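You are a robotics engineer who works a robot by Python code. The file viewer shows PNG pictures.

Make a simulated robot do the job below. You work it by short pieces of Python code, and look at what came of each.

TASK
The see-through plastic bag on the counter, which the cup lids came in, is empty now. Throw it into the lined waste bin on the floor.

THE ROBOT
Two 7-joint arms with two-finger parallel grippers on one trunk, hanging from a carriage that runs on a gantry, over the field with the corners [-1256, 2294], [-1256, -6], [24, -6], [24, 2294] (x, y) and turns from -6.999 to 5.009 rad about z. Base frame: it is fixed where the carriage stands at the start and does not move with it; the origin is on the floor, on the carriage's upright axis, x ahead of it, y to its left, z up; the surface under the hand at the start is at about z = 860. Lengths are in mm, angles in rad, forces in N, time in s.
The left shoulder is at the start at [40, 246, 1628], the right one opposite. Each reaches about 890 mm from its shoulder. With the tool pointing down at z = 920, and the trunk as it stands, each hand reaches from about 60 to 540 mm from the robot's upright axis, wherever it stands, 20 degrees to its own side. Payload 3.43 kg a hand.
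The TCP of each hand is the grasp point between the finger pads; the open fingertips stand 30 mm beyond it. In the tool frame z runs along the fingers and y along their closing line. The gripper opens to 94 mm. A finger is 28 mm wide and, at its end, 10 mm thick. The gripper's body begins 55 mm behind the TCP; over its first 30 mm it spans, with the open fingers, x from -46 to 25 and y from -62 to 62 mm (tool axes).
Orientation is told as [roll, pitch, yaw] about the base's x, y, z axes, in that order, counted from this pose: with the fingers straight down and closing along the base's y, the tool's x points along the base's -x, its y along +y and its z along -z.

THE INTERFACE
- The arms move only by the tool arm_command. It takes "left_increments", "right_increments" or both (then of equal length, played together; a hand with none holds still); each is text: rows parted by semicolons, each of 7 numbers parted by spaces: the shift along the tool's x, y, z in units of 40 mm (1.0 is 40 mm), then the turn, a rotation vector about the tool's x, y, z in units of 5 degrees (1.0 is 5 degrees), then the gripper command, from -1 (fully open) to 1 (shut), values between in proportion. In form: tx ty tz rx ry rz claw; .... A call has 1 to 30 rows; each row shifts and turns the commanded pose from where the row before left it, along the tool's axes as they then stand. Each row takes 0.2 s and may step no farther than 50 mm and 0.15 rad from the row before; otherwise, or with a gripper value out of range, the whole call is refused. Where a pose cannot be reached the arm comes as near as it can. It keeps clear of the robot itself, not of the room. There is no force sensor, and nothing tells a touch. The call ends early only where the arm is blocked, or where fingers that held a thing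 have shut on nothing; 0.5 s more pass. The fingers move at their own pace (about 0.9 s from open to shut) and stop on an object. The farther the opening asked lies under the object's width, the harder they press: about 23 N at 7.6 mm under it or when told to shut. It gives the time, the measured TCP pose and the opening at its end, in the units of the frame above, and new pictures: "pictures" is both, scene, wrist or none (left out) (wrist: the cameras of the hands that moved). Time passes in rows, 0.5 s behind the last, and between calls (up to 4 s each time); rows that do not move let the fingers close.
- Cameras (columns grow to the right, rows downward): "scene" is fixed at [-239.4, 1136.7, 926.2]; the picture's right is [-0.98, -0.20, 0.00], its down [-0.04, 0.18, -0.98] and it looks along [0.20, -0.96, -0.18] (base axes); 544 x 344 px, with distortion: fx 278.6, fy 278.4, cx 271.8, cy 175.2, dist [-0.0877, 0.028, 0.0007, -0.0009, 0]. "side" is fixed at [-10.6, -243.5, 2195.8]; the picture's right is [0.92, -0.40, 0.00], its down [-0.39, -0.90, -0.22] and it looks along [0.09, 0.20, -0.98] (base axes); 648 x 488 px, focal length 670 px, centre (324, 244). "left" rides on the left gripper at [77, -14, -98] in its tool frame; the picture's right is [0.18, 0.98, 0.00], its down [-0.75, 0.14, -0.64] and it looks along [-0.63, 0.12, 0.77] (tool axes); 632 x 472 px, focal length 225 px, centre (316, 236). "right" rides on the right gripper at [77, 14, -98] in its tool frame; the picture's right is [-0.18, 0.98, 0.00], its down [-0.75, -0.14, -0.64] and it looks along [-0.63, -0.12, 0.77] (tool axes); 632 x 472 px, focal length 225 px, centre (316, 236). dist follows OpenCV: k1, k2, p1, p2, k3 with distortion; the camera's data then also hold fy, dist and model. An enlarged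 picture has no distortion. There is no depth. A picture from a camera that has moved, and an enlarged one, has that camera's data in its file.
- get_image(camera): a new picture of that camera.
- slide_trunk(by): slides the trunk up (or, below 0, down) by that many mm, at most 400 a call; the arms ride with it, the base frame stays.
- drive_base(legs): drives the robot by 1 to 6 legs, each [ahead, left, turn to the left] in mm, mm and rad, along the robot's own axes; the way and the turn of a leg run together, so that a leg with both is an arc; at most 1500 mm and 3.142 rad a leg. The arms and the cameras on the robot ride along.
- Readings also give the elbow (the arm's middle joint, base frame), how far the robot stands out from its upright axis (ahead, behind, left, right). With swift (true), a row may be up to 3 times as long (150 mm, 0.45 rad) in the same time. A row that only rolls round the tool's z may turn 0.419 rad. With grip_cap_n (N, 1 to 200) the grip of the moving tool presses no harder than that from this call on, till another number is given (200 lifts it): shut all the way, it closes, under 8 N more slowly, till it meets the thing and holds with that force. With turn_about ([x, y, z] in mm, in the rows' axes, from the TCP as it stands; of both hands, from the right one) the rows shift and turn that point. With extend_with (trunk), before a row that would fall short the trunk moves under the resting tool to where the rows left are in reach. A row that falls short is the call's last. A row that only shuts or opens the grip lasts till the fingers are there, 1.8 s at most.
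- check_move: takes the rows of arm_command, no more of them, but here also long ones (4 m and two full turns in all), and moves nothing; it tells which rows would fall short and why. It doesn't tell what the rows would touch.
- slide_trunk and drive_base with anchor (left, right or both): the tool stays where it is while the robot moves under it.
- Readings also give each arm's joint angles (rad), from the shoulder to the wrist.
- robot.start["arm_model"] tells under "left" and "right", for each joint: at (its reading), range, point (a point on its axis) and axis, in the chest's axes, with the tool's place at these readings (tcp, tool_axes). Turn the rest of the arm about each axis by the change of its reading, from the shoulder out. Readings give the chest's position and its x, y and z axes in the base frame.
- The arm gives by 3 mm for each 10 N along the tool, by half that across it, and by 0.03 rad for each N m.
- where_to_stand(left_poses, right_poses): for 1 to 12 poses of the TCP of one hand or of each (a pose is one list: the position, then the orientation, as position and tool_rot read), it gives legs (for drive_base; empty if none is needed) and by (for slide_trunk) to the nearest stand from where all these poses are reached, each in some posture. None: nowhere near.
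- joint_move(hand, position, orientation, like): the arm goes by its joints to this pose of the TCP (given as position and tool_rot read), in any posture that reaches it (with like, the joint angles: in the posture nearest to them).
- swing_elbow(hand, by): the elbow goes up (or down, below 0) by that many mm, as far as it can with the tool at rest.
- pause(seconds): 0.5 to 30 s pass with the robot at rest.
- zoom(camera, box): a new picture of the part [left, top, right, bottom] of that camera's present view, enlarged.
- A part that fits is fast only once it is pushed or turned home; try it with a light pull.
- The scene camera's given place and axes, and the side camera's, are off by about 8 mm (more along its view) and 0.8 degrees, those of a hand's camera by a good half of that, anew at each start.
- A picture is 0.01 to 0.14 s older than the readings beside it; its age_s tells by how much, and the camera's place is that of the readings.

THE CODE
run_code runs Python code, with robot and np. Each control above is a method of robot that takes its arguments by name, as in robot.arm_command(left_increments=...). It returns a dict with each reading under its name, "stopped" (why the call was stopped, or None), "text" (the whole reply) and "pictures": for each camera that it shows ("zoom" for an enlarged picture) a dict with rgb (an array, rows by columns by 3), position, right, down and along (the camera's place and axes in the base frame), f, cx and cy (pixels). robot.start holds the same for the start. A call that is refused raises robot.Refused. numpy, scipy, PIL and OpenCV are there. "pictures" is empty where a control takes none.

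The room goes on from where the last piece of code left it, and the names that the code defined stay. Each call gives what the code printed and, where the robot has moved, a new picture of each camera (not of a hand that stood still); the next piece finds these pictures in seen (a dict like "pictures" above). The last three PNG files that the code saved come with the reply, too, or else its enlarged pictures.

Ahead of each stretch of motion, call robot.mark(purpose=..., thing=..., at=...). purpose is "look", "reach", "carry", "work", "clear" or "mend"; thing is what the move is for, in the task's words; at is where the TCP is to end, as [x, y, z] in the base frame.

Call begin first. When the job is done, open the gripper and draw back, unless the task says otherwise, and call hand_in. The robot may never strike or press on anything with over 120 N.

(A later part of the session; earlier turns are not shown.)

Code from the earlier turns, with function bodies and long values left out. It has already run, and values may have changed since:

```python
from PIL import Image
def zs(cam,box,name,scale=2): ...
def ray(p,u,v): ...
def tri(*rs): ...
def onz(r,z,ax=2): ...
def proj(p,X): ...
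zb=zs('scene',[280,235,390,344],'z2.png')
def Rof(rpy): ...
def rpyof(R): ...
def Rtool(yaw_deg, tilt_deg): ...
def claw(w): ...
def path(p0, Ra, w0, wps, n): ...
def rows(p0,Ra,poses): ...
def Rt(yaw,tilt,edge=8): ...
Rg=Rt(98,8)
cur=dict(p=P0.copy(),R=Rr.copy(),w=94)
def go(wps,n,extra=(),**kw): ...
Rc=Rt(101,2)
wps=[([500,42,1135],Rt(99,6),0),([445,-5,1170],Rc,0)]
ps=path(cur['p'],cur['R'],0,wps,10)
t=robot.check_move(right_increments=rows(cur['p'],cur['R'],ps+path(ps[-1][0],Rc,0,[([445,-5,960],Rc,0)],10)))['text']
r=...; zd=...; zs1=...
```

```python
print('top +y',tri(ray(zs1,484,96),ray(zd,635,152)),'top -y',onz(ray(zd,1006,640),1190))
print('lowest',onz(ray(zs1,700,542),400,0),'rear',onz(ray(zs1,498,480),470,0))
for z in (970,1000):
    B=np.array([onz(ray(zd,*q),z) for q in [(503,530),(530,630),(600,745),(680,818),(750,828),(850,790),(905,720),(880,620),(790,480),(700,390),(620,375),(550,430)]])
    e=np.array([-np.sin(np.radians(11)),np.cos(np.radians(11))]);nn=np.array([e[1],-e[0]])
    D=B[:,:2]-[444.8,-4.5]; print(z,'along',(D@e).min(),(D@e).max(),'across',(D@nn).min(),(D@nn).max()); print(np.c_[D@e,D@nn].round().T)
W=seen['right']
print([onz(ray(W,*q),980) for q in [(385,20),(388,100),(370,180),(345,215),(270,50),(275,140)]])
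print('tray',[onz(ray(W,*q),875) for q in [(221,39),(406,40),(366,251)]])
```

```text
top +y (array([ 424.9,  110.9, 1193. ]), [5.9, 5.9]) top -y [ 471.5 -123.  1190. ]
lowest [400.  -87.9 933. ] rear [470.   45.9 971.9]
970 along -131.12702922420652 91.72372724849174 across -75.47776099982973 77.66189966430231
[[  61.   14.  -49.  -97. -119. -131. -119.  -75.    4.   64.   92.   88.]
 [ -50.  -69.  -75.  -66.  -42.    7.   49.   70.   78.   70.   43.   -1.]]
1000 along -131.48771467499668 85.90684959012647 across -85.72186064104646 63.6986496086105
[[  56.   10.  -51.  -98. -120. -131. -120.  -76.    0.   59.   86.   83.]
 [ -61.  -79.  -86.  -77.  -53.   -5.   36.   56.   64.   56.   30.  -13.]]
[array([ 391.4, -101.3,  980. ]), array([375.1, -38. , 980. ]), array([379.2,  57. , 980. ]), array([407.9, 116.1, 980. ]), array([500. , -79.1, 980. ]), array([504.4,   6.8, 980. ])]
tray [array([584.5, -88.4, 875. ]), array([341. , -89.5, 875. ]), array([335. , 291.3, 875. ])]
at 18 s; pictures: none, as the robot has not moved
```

```python
robot.mark(purpose='carry',thing='see-through plastic bag',at=[-260,-3,1168])
r=robot.drive_base(legs=[[-705,2,0]]); print(r['text'])
W=robot.get_image(camera='right')['pictures']['right']
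zr4=zs('right',[200,0,440,200],'z1.png')
zd=zs('side',[100,230,340,450],'z2.png')
```

```text
clock: 22.5
left_position: [-432.1, 177.5, 1195.1]
left_tool_rot: [-0.001, 0.0, 0.002]
left_grip_width: 93.8
left_joint angles: [-0.426, 0.119, -0.264, 2.307, -0.012, -1.866, 0.3]
left_elbow: [-772.9, 279.0, 1308.0]
right_position: [-255.3, -2.7, 1169.6]
right_tool_rot: [-0.036, 0.003, 1.768]
right_grip_width: 6.3
right_joint angles: [1.365, 0.126, -1.916, 1.435, -1.162, -0.185, 1.115]
right_elbow: [-332.8, -255.6, 1547.6]
trunk travel left (down, up): [-782.0, -1.0]
robot x, y, heading: [-701.8, 3.6, 0.0]
stands out: [506.0, 145.0, 341.0, 333.0]
chest position: [-701.2, 1.9, 1628.6]
chest axes: [[1.0, 0.0017, -0.0001], [-0.0017, 1.0, 0.0], [0.0001, 0.0, 1.0]]
at 23 s; pictures: scene, right, left, side, z1.png, z2.png
```

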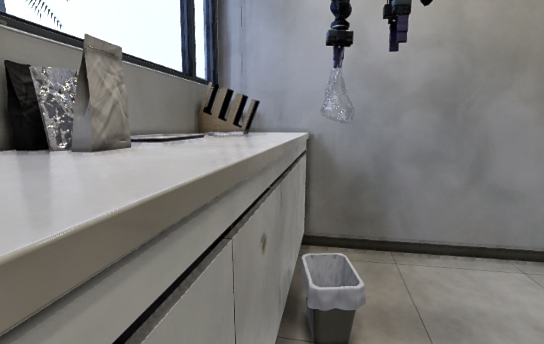

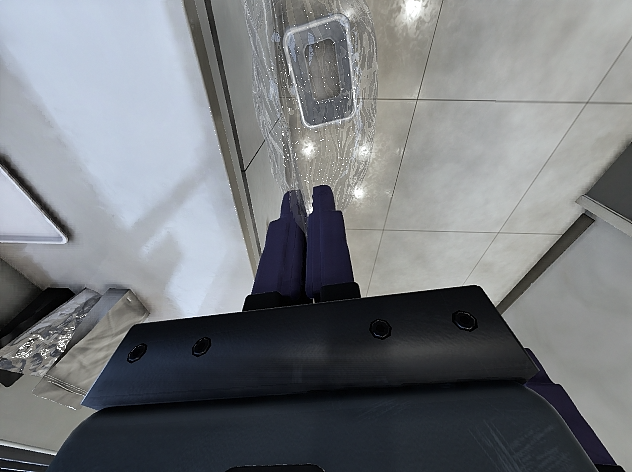

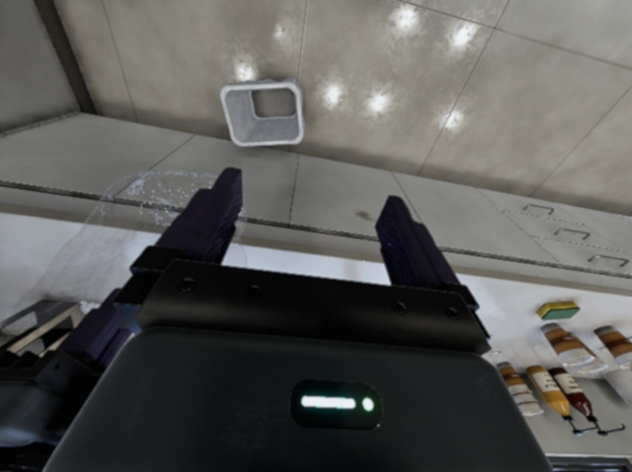

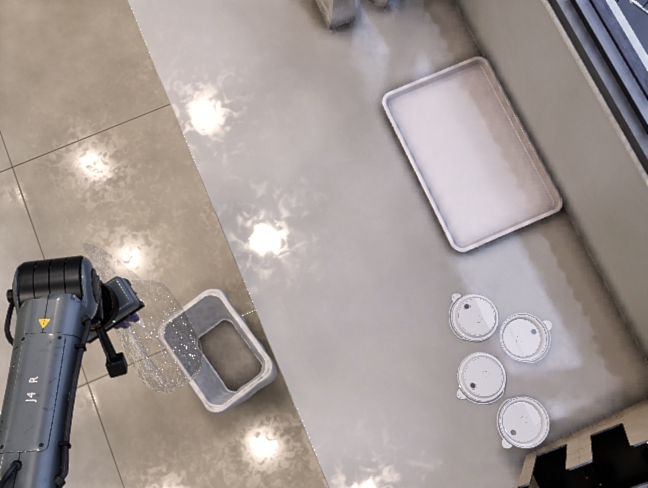

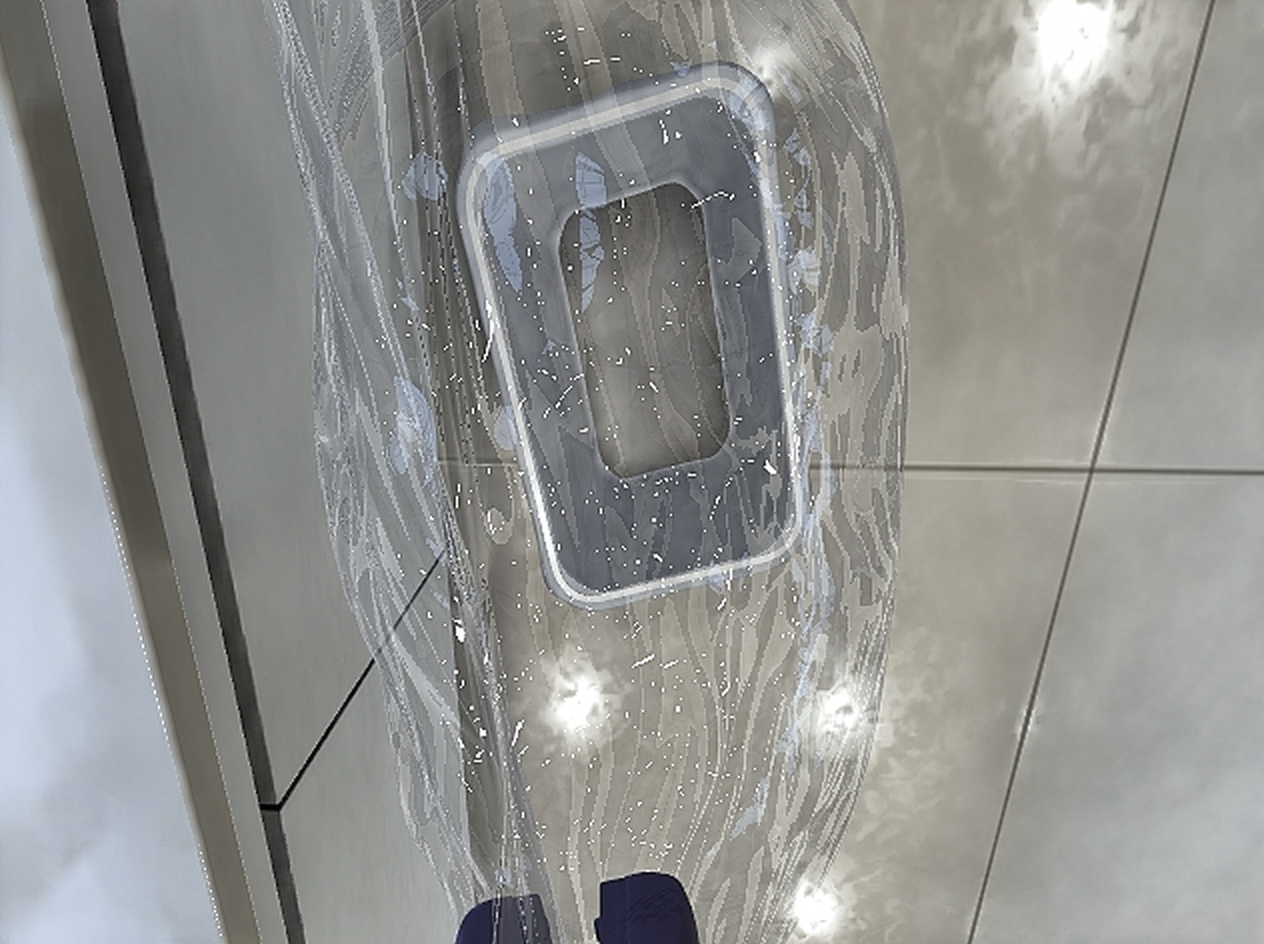

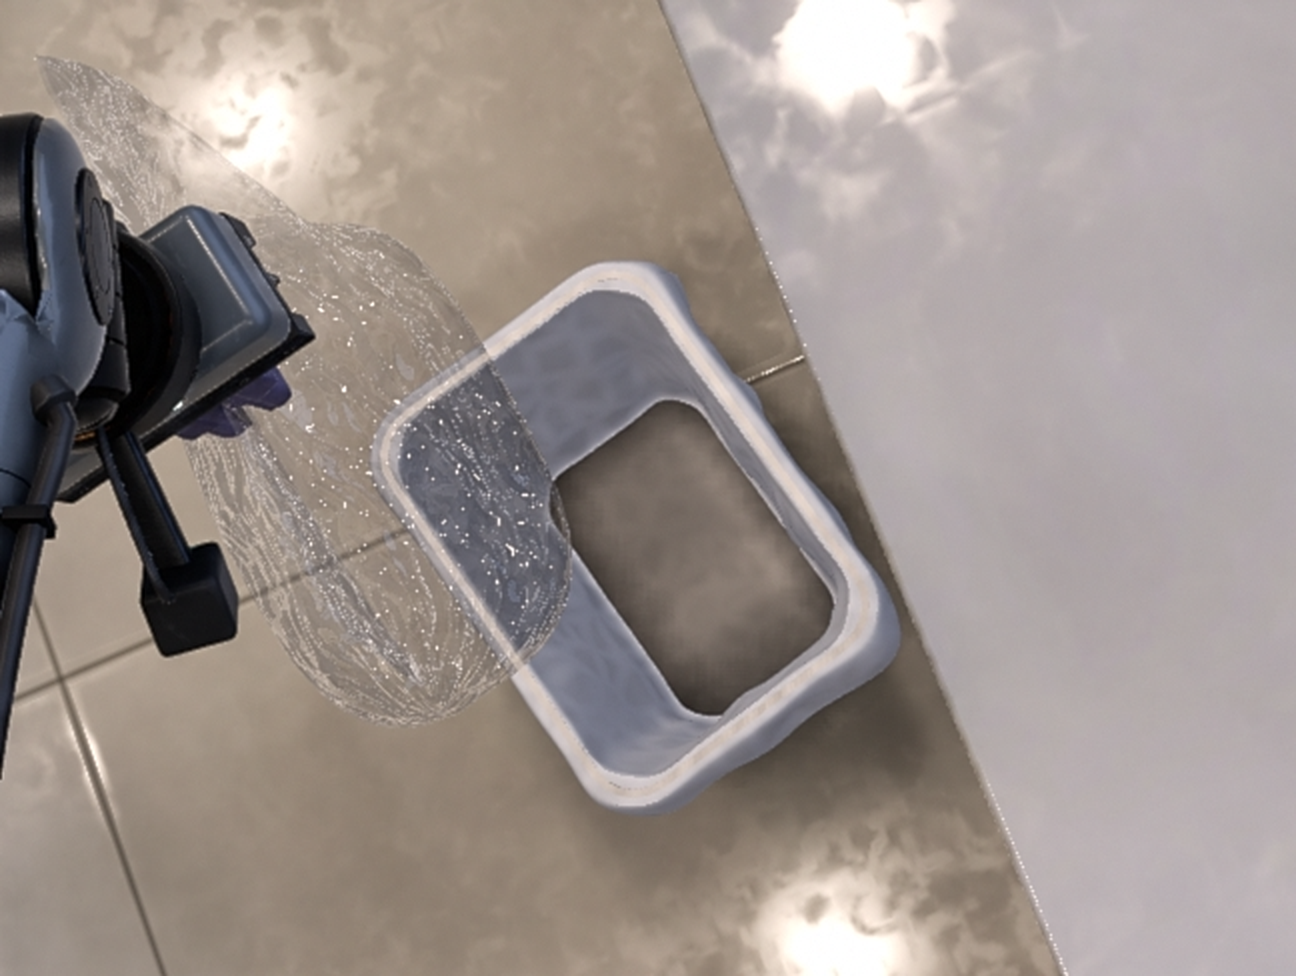

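```python
C=np.array([onz(ray(zr4,*q),300) for q in [(482,162),(745,85),(785,545),(572,595)]]);print(C,C.mean(0))
C=np.array([onz(ray(zd,*q),300) for q in [(865,605),(625,790),(388,440),(622,275)]]);print(C,C.mean(0))
robot.mark(purpose='carry',thing='see-through plastic bag',at=[-258,0,300])
r=robot.slide_trunk(by=-400); print(r['text'])
zr5=zs('right',[200,0,440,200],'z1.png')
zl5=zs('left',[110,50,330,230],'z2.png')
zs5=zs('scene',[270,130,400,330],'z3.png')
```

```text
[[-134.2 -108.7  300. ]
 [-309.5 -148.2  300. ]
 [-366.9  121.9  300. ]
 [-192.   163.4  300. ]] [-250.65    7.1   300.  ]
[[-120.4 -109.8  300. ]
 [-299.7 -155.1  300. ]
 [-359.2  106.   300. ]
 [-184.3  145.6  300. ]] [-240.9     -3.325  300.   ]
clock: 28.6
left_position: [-432.0, 177.8, 795.3]
left_tool_rot: [-0.001, 0.0, 0.002]
left_grip_width: 93.8
left_joint angles: [-0.426, 0.119, -0.264, 2.307, -0.01, -1.866, 0.298]
left_elbow: [-773.7, 278.0, 908.0]
right_position: [-255.8, -2.8, 769.8]
right_tool_rot: [-0.036, 0.003, 1.768]
right_grip_width: 6.3
right_joint angles: [1.365, 0.127, -1.915, 1.436, -1.166, -0.187, 1.117]
right_elbow: [-328.0, -258.4, 1152.2]
trunk travel left (down, up): [-382.0, 399.0]
robot x, y, heading: [-702.1, 3.6, 0.0]
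stands out: [506.0, 145.0, 341.0, 334.0]
chest position: [-702.2, 0.3, 1228.9]
chest axes: [[1.0, 0.0017, 0.0], [-0.0017, 1.0, 0.0], [0.0, 0.0, 1.0]]
at 30 s; pictures: scene, right, left, side, z1.png, z2.png, z3.png
```

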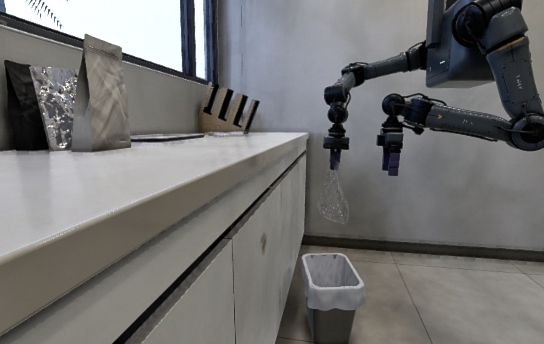

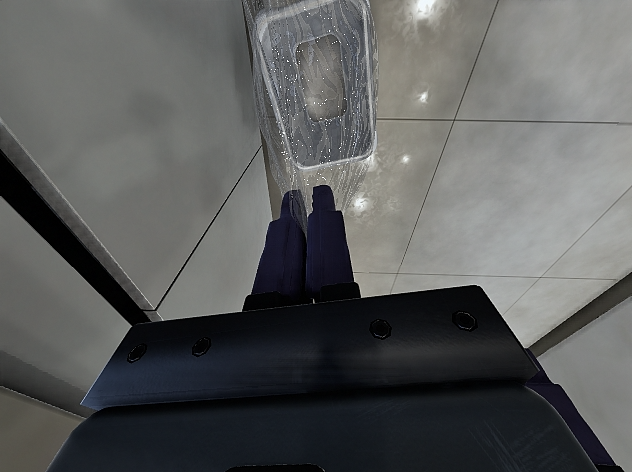

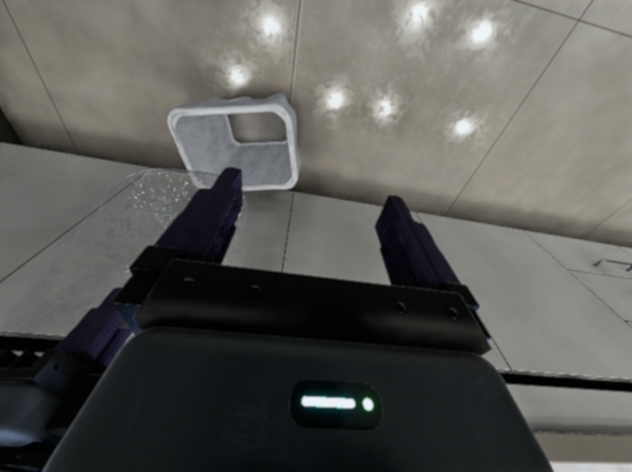

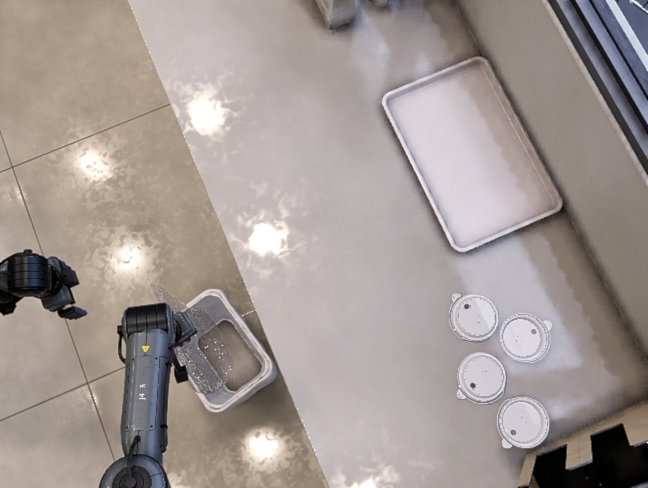

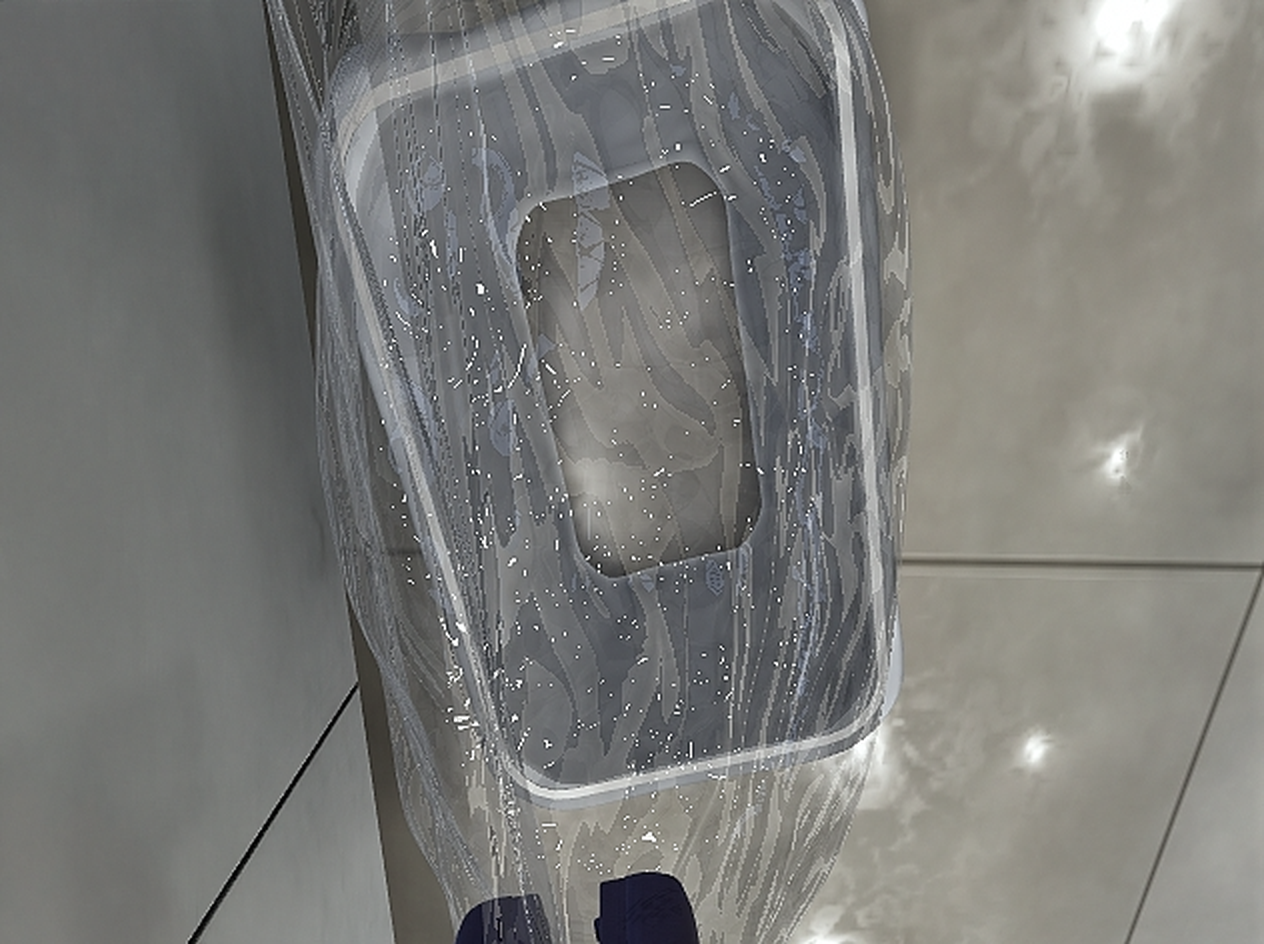

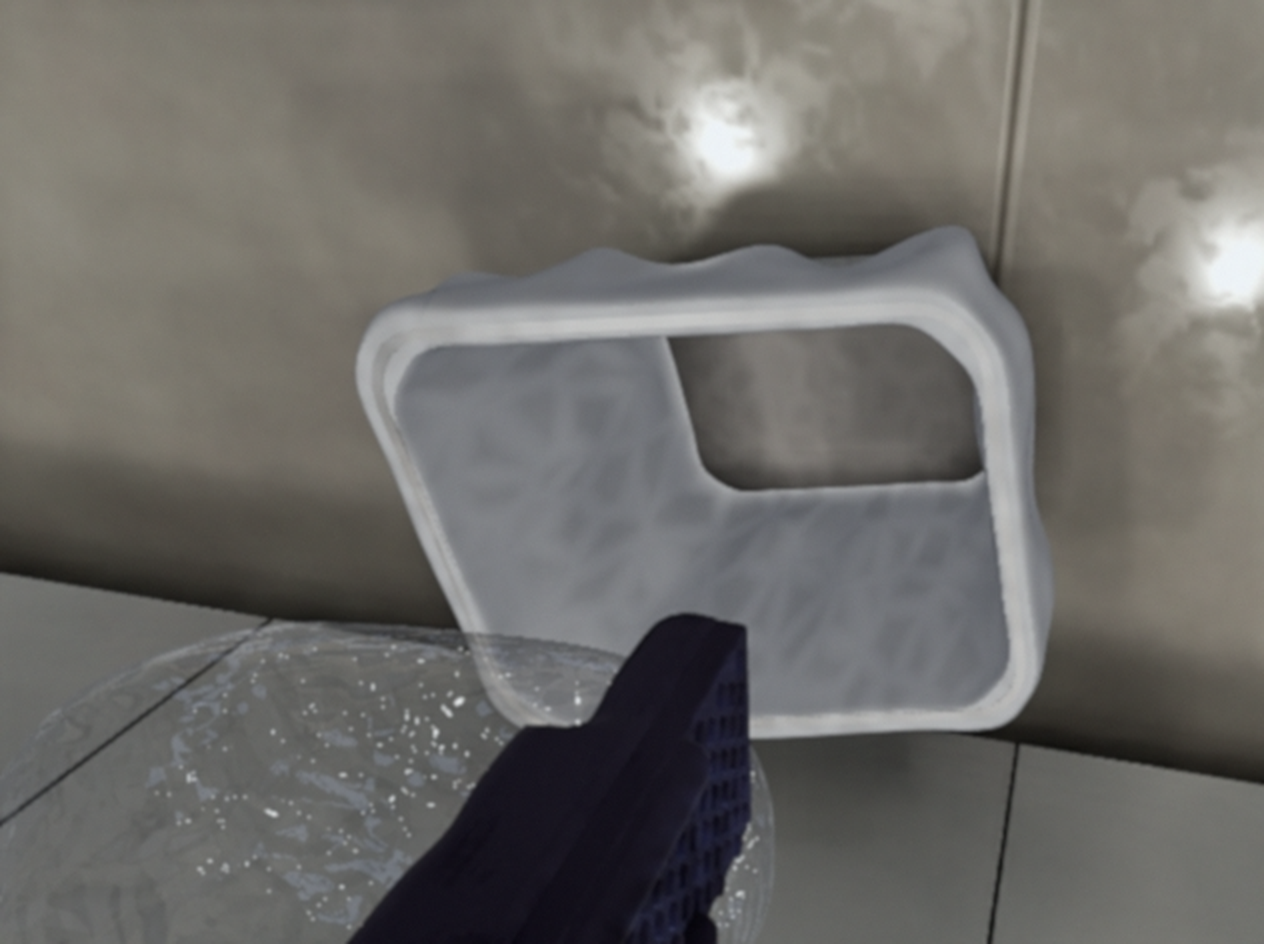

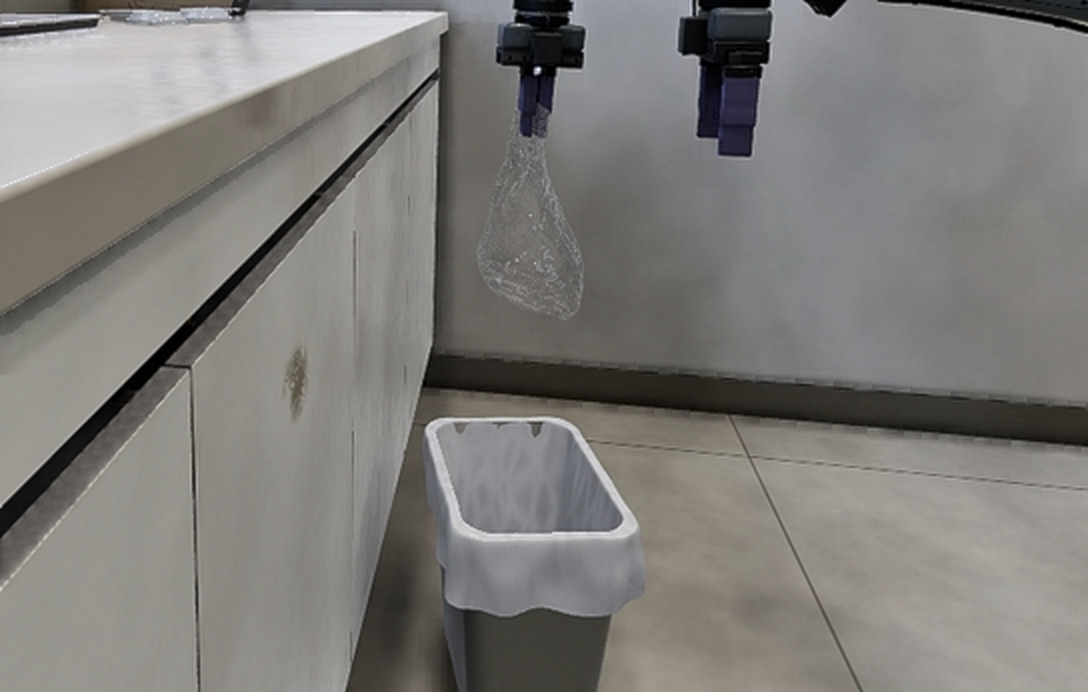

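```python
print(tri(ray(zr5,533,785),ray(zl5,1012,705)),tri(ray(zr5,870,720),ray(zl5,970,325)),tri(ray(zr4,745,85),ray(zl5,390,340)))
print(tri(ray(zr5,533,785),ray(zr4,572,595)),tri(ray(zr5,870,720),ray(zr4,785,545)))
for z in (300,310):
    C=np.array([onz(ray(zl5,*q),z) for q in [(390,340),(1012,705)]]);print(C.mean(0))
    C=np.array([onz(ray(zr5,*q),z) for q in [(357,112),(870,720)]]);print(C.mean(0))
print('floor',np.array([onz(ray(zr5,*q),10) for q in [(525,210),(710,170),(752,543),(595,572)]]))
print('bag width',onz(ray(zs5,478,255),0,1),onz(ray(zs5,584,280),-20,1),onz(ray(zs5,532,135),-3,1))
cur['p']=np.array(r['right_position']);cur['R']=Rof(r['right_tool_rot'])
for z in (680,640,560):
    ps=path(cur['p'],cur['R'],0,[([-254,17,z],Rt(102,3,12),0)],8)
    print(z,robot.check_move(right_increments=rows(cur['p'],cur['R'],ps))['text'])
```

```text
(array([-198.3,  156.8,  301.5]), [4.0, 4.0]) (array([-378.9,  116.7,  300.2]), [5.0, 5.0]) (array([-315.2, -153.5,  272.3]), [5.3, 5.3])
(array([-192. ,  168.4,  281.1]), [1.2, 1.2]) (array([-368.1,  115.7,  319.3]), [4.0, 4.0])
[-264.35    5.75  300.  ]
[-255.85    4.3   300.  ]
[-268.5     8.45  310.  ]
[-255.85    2.8   310.  ]
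floor [[-172.9  -84.1   10. ]
 [-285.6 -103.7   10. ]
 [-330.1   98.    10. ]
 [-216.1  119.4   10. ]]
bag width [-203.1    0.   589.8] [-334.4  -20.   559.3] [-263.1   -3.   743.8]
680 every row is in reach
640 every row is in reach
560 every row is in reach
at 34 s; pictures: scene, side
```

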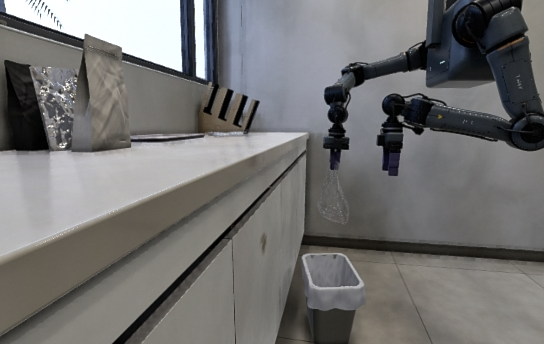

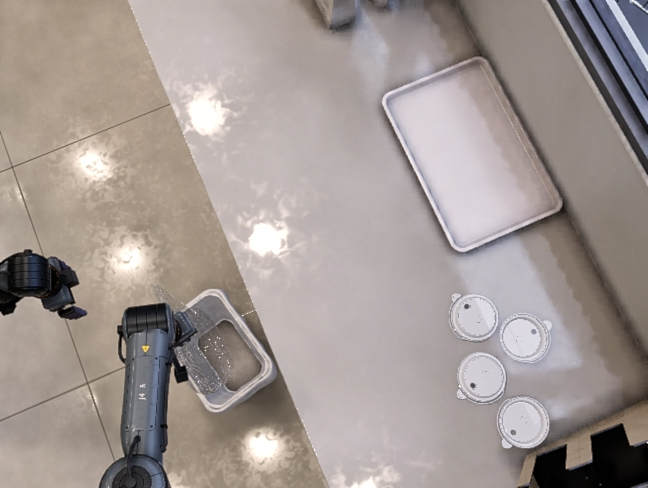

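```python
robot.mark(purpose='carry',thing='see-through plastic bag',at=[-255,19,280])
r=go([([-255,19,570],Rt(102,2.5,12),0)],9)
zr6=zs('right',[160,0,480,260],'z1.png')
zl6=zs('left',[110,50,330,230],'z2.png')
zs6=zs('scene',[270,160,400,330],'z3.png')
```

```text
clock: 36.4
left_position: [-431.9, 177.6, 795.1]
left_tool_rot: [-0.001, 0.0, 0.002]
left_grip_width: 93.8
left_joint angles: [-0.426, 0.119, -0.264, 2.309, -0.01, -1.868, 0.3]
left_elbow: [-773.7, 278.0, 908.0]
right_position: [-254.3, 19.0, 571.1]
right_tool_rot: [-0.041, 0.004, 1.774]
right_grip_width: 6.3
right_joint angles: [0.951, -0.22, -2.145, 0.565, -0.824, -0.049, 0.754]
right_elbow: [-403.9, -145.1, 1025.7]
right joints allow a turn about the tool's z of: [4.014, -4.014]
trunk travel left (down, up): [-382.0, 399.0]
robot x, y, heading: [-702.1, 3.6, 0.0]
stands out: [497.0, 145.0, 341.0, 315.0]
chest position: [-702.1, 0.2, 1228.5]
chest axes: [[1.0, 0.0016, 0.0001], [-0.0016, 1.0, -0.0001], [-0.0001, 0.0001, 1.0]]
at 37 s; pictures: scene, right, side, z1.png, z2.png, z3.png
```

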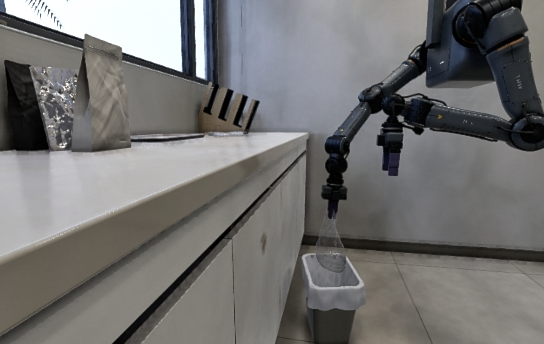

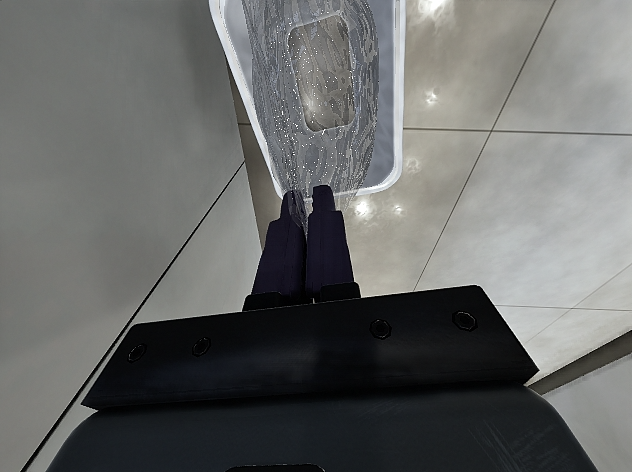

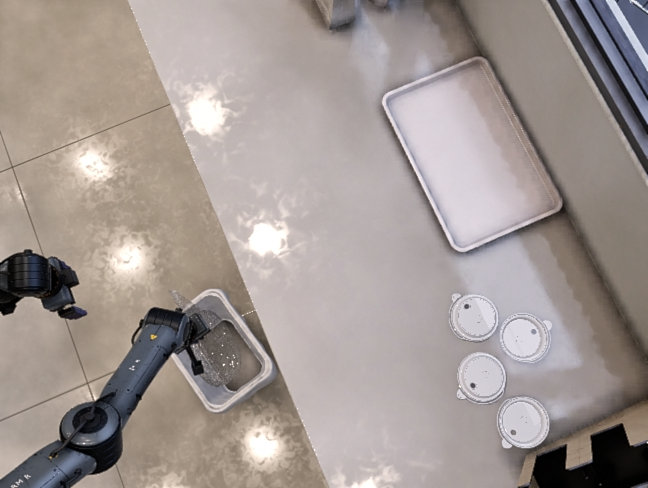

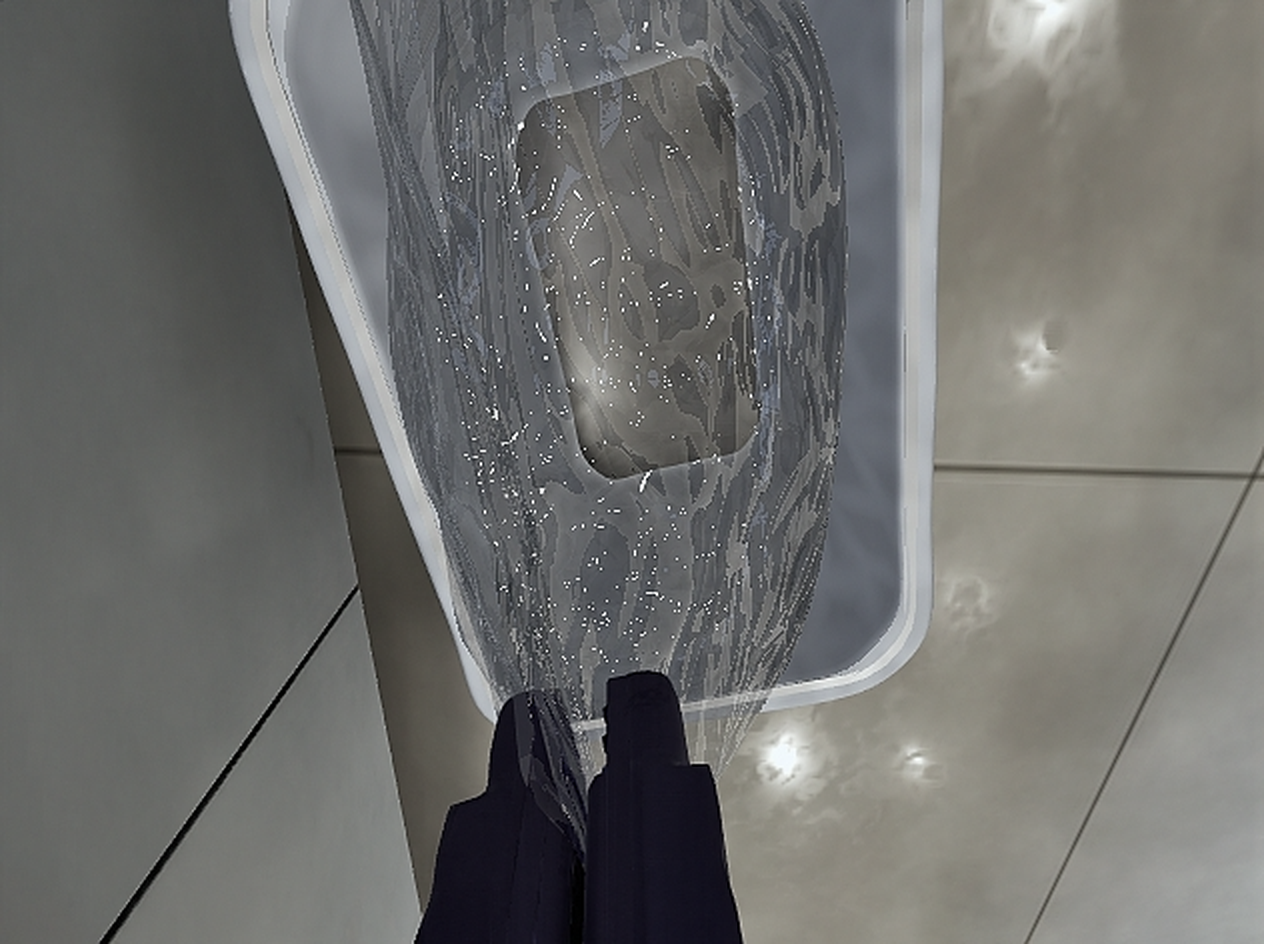

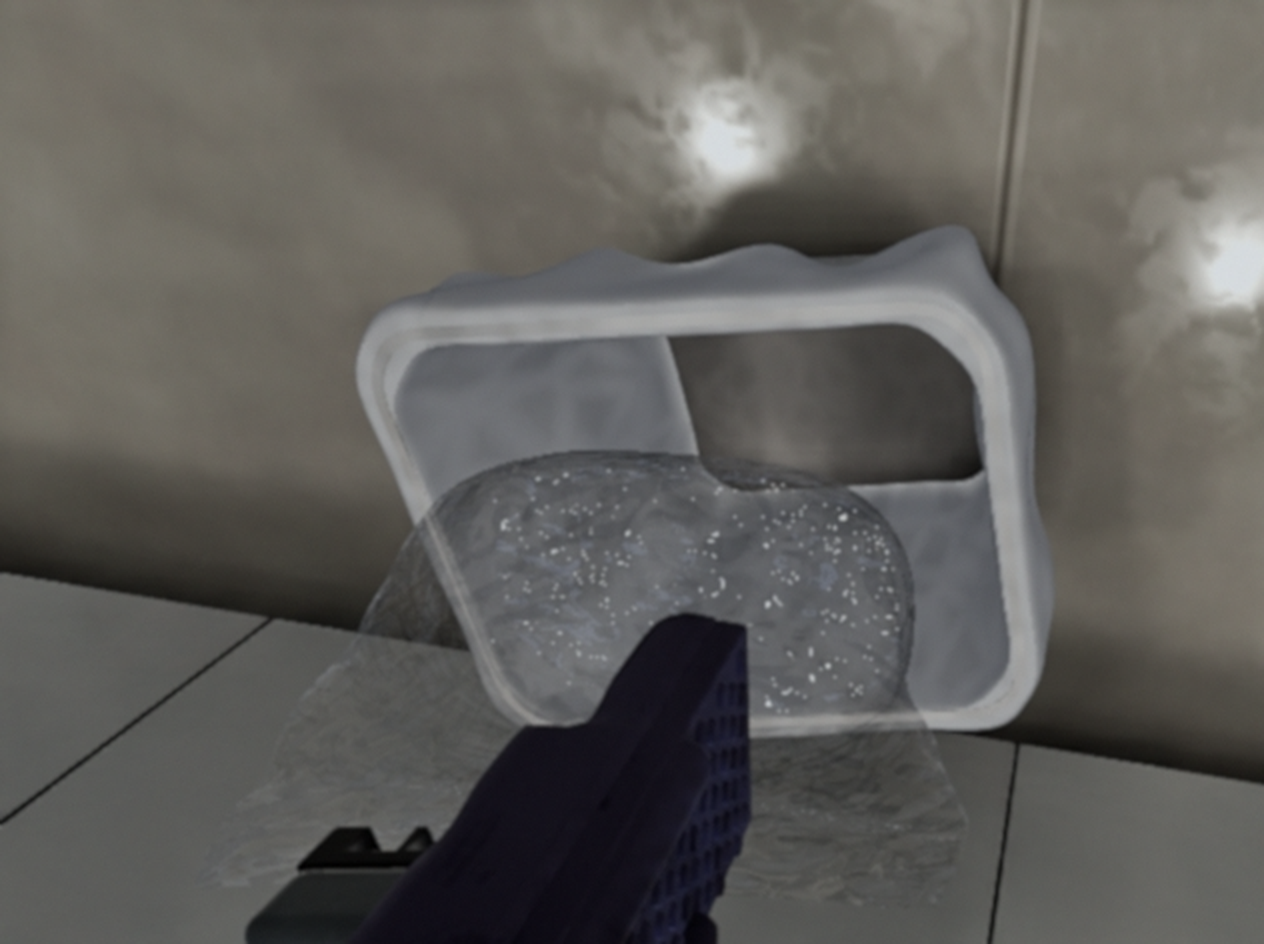

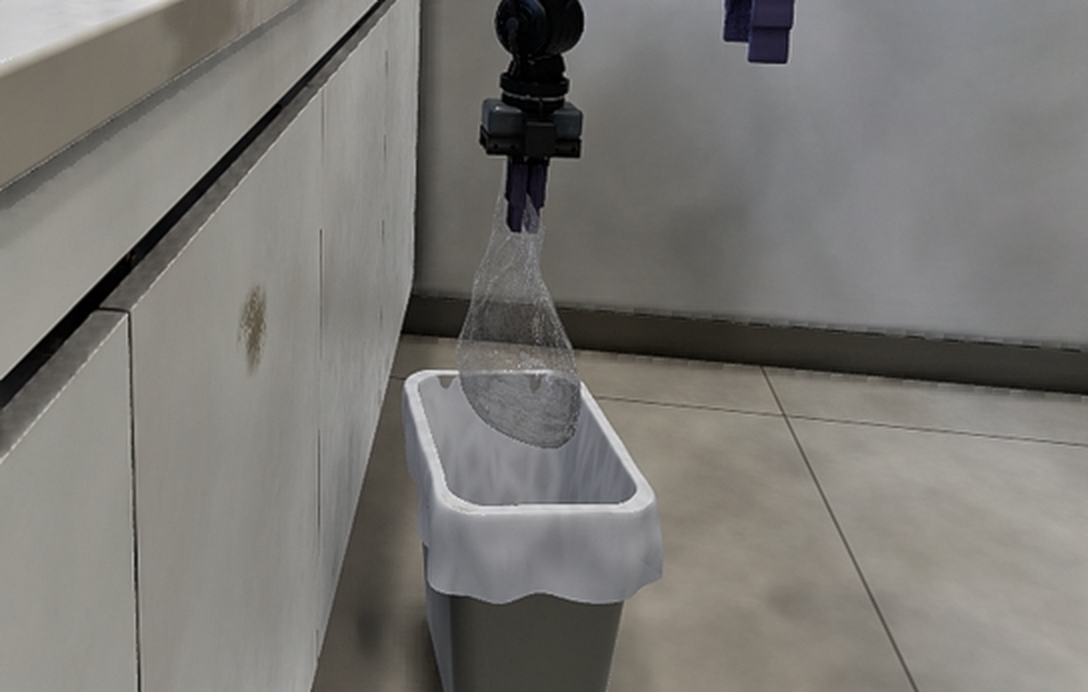

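```python
robot.mark(purpose='carry',thing='see-through plastic bag',at=[-255,19,276])
r=robot.slide_trunk(by=-295); print(r['text'])
zl6=zs('left',[60,90,330,300],'z1.png')
zs6=zs('scene',[280,215,390,344],'z2.png')
```

```text
clock: 41.5
left_position: [-433.2, 177.7, 499.5]
left_tool_rot: [-0.001, 0.0, 0.002]
left_grip_width: 93.8
left_joint angles: [-0.424, 0.119, -0.265, 2.311, -0.01, -1.869, 0.3]
left_elbow: [-773.2, 283.4, 613.4]
right_position: [-253.6, 19.1, 276.8]
right_tool_rot: [-0.041, 0.002, 1.774]
right_grip_width: 6.2
right_joint angles: [0.939, -0.211, -2.091, 0.56, -0.838, -0.086, 0.712]
right_elbow: [-405.1, -145.2, 728.0]
trunk travel left (down, up): [-87.0, 694.0]
robot x, y, heading: [-702.1, 3.6, 0.0]
stands out: [499.0, 145.0, 341.0, 314.0]
chest position: [-700.4, 0.6, 933.2]
chest axes: [[1.0, 0.0017, 0.0], [-0.0017, 1.0, 0.0001], [0.0, -0.0001, 1.0]]
at 42 s; pictures: scene, right, left, side, z1.png, z2.png
```

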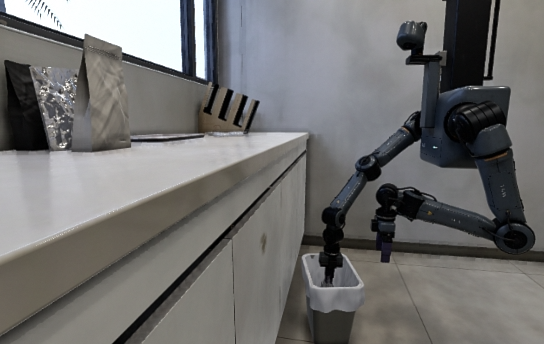

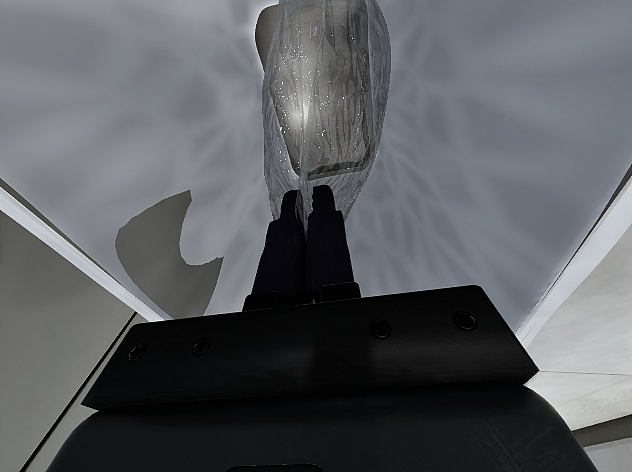

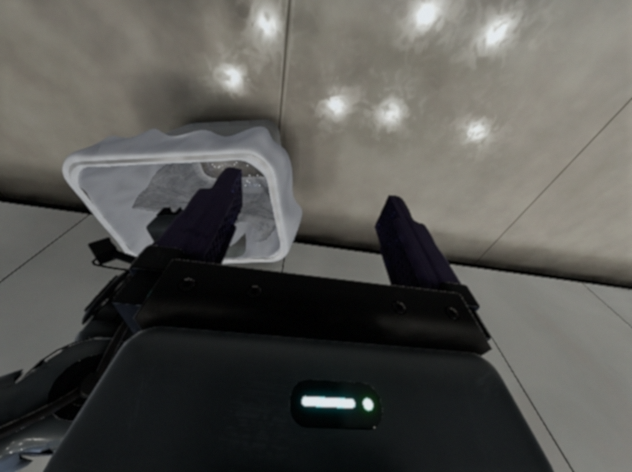

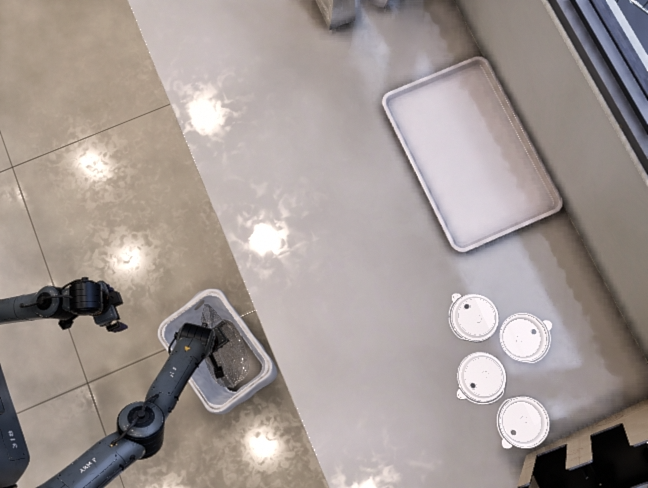

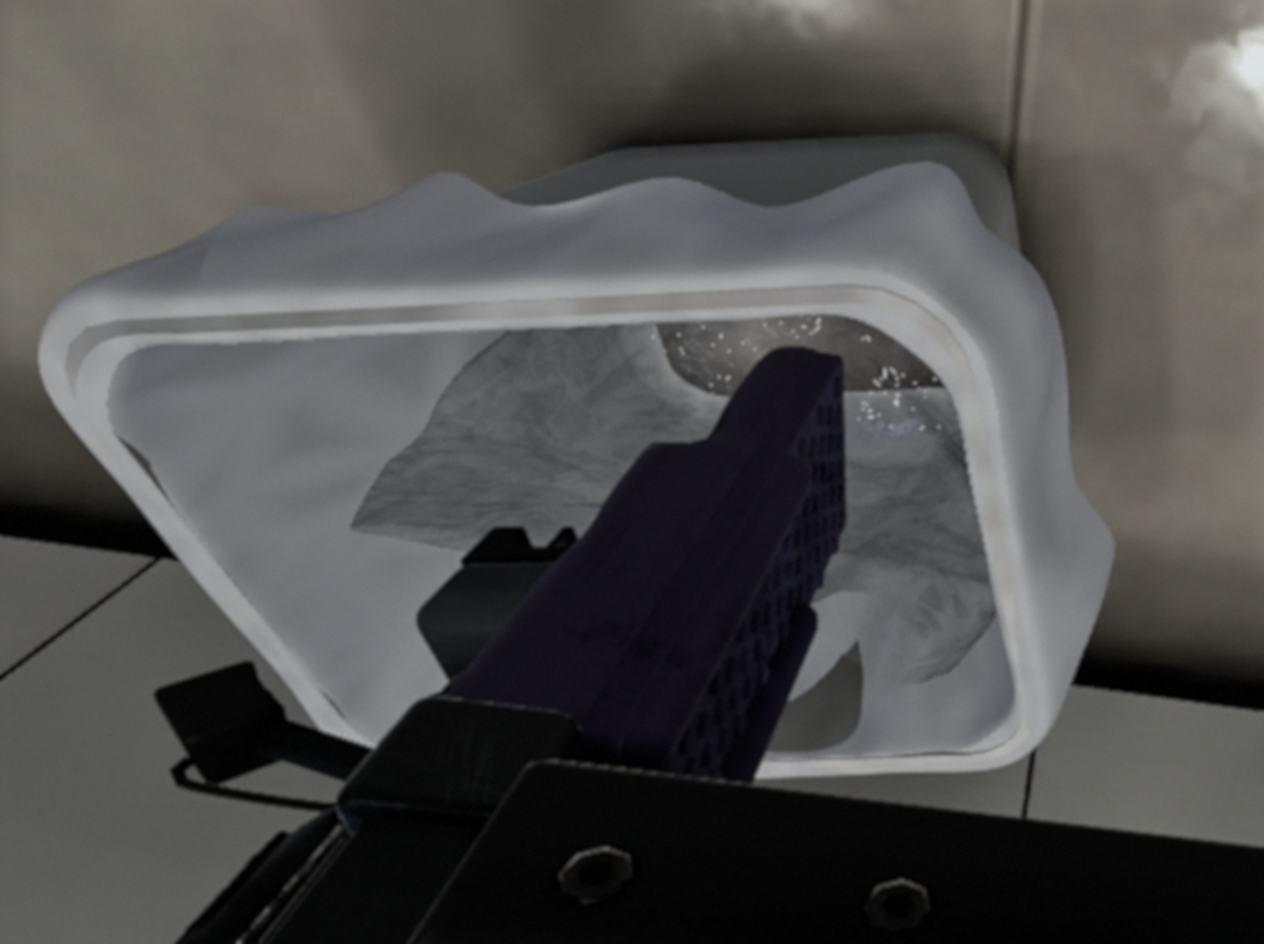

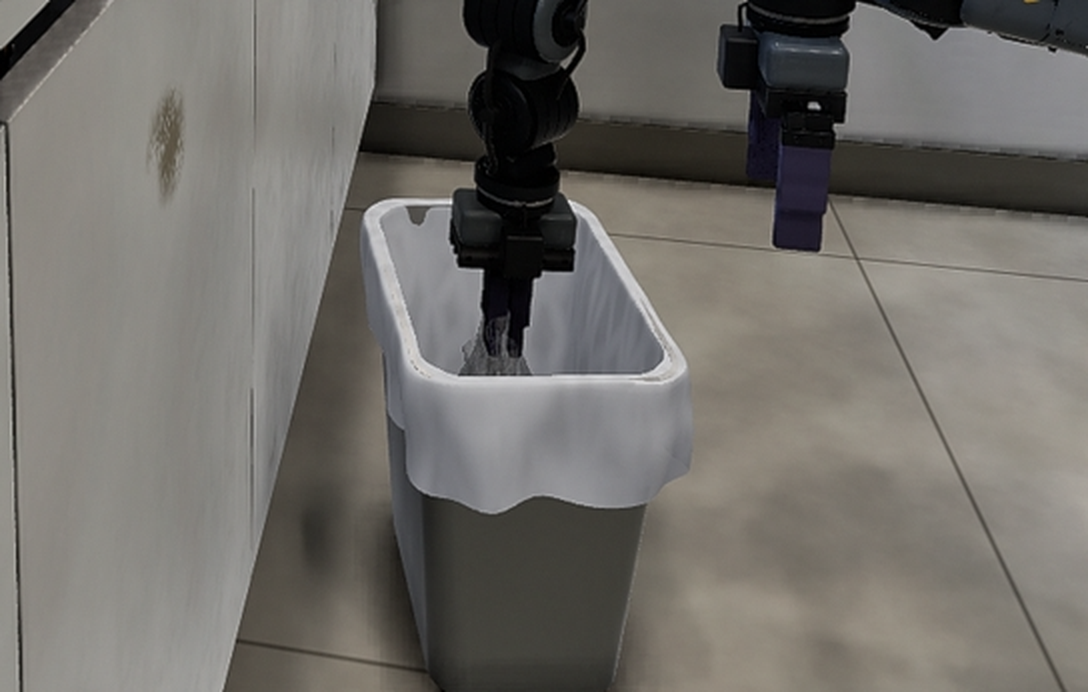

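```python
a=zs('scene',[280,235,390,344],'z1.png'); b=zs('side',[140,290,300,430],'z2.png')
zr7=zs('right',[180,0,460,240],'z3.png')
Image.fromarray(np.hstack([zb['rgb'][:,250:800],a['rgb'][:,250:800]])).save('z1.png')
```

```text
at 47 s; pictures: z2.png, z3.png, z1.png
```

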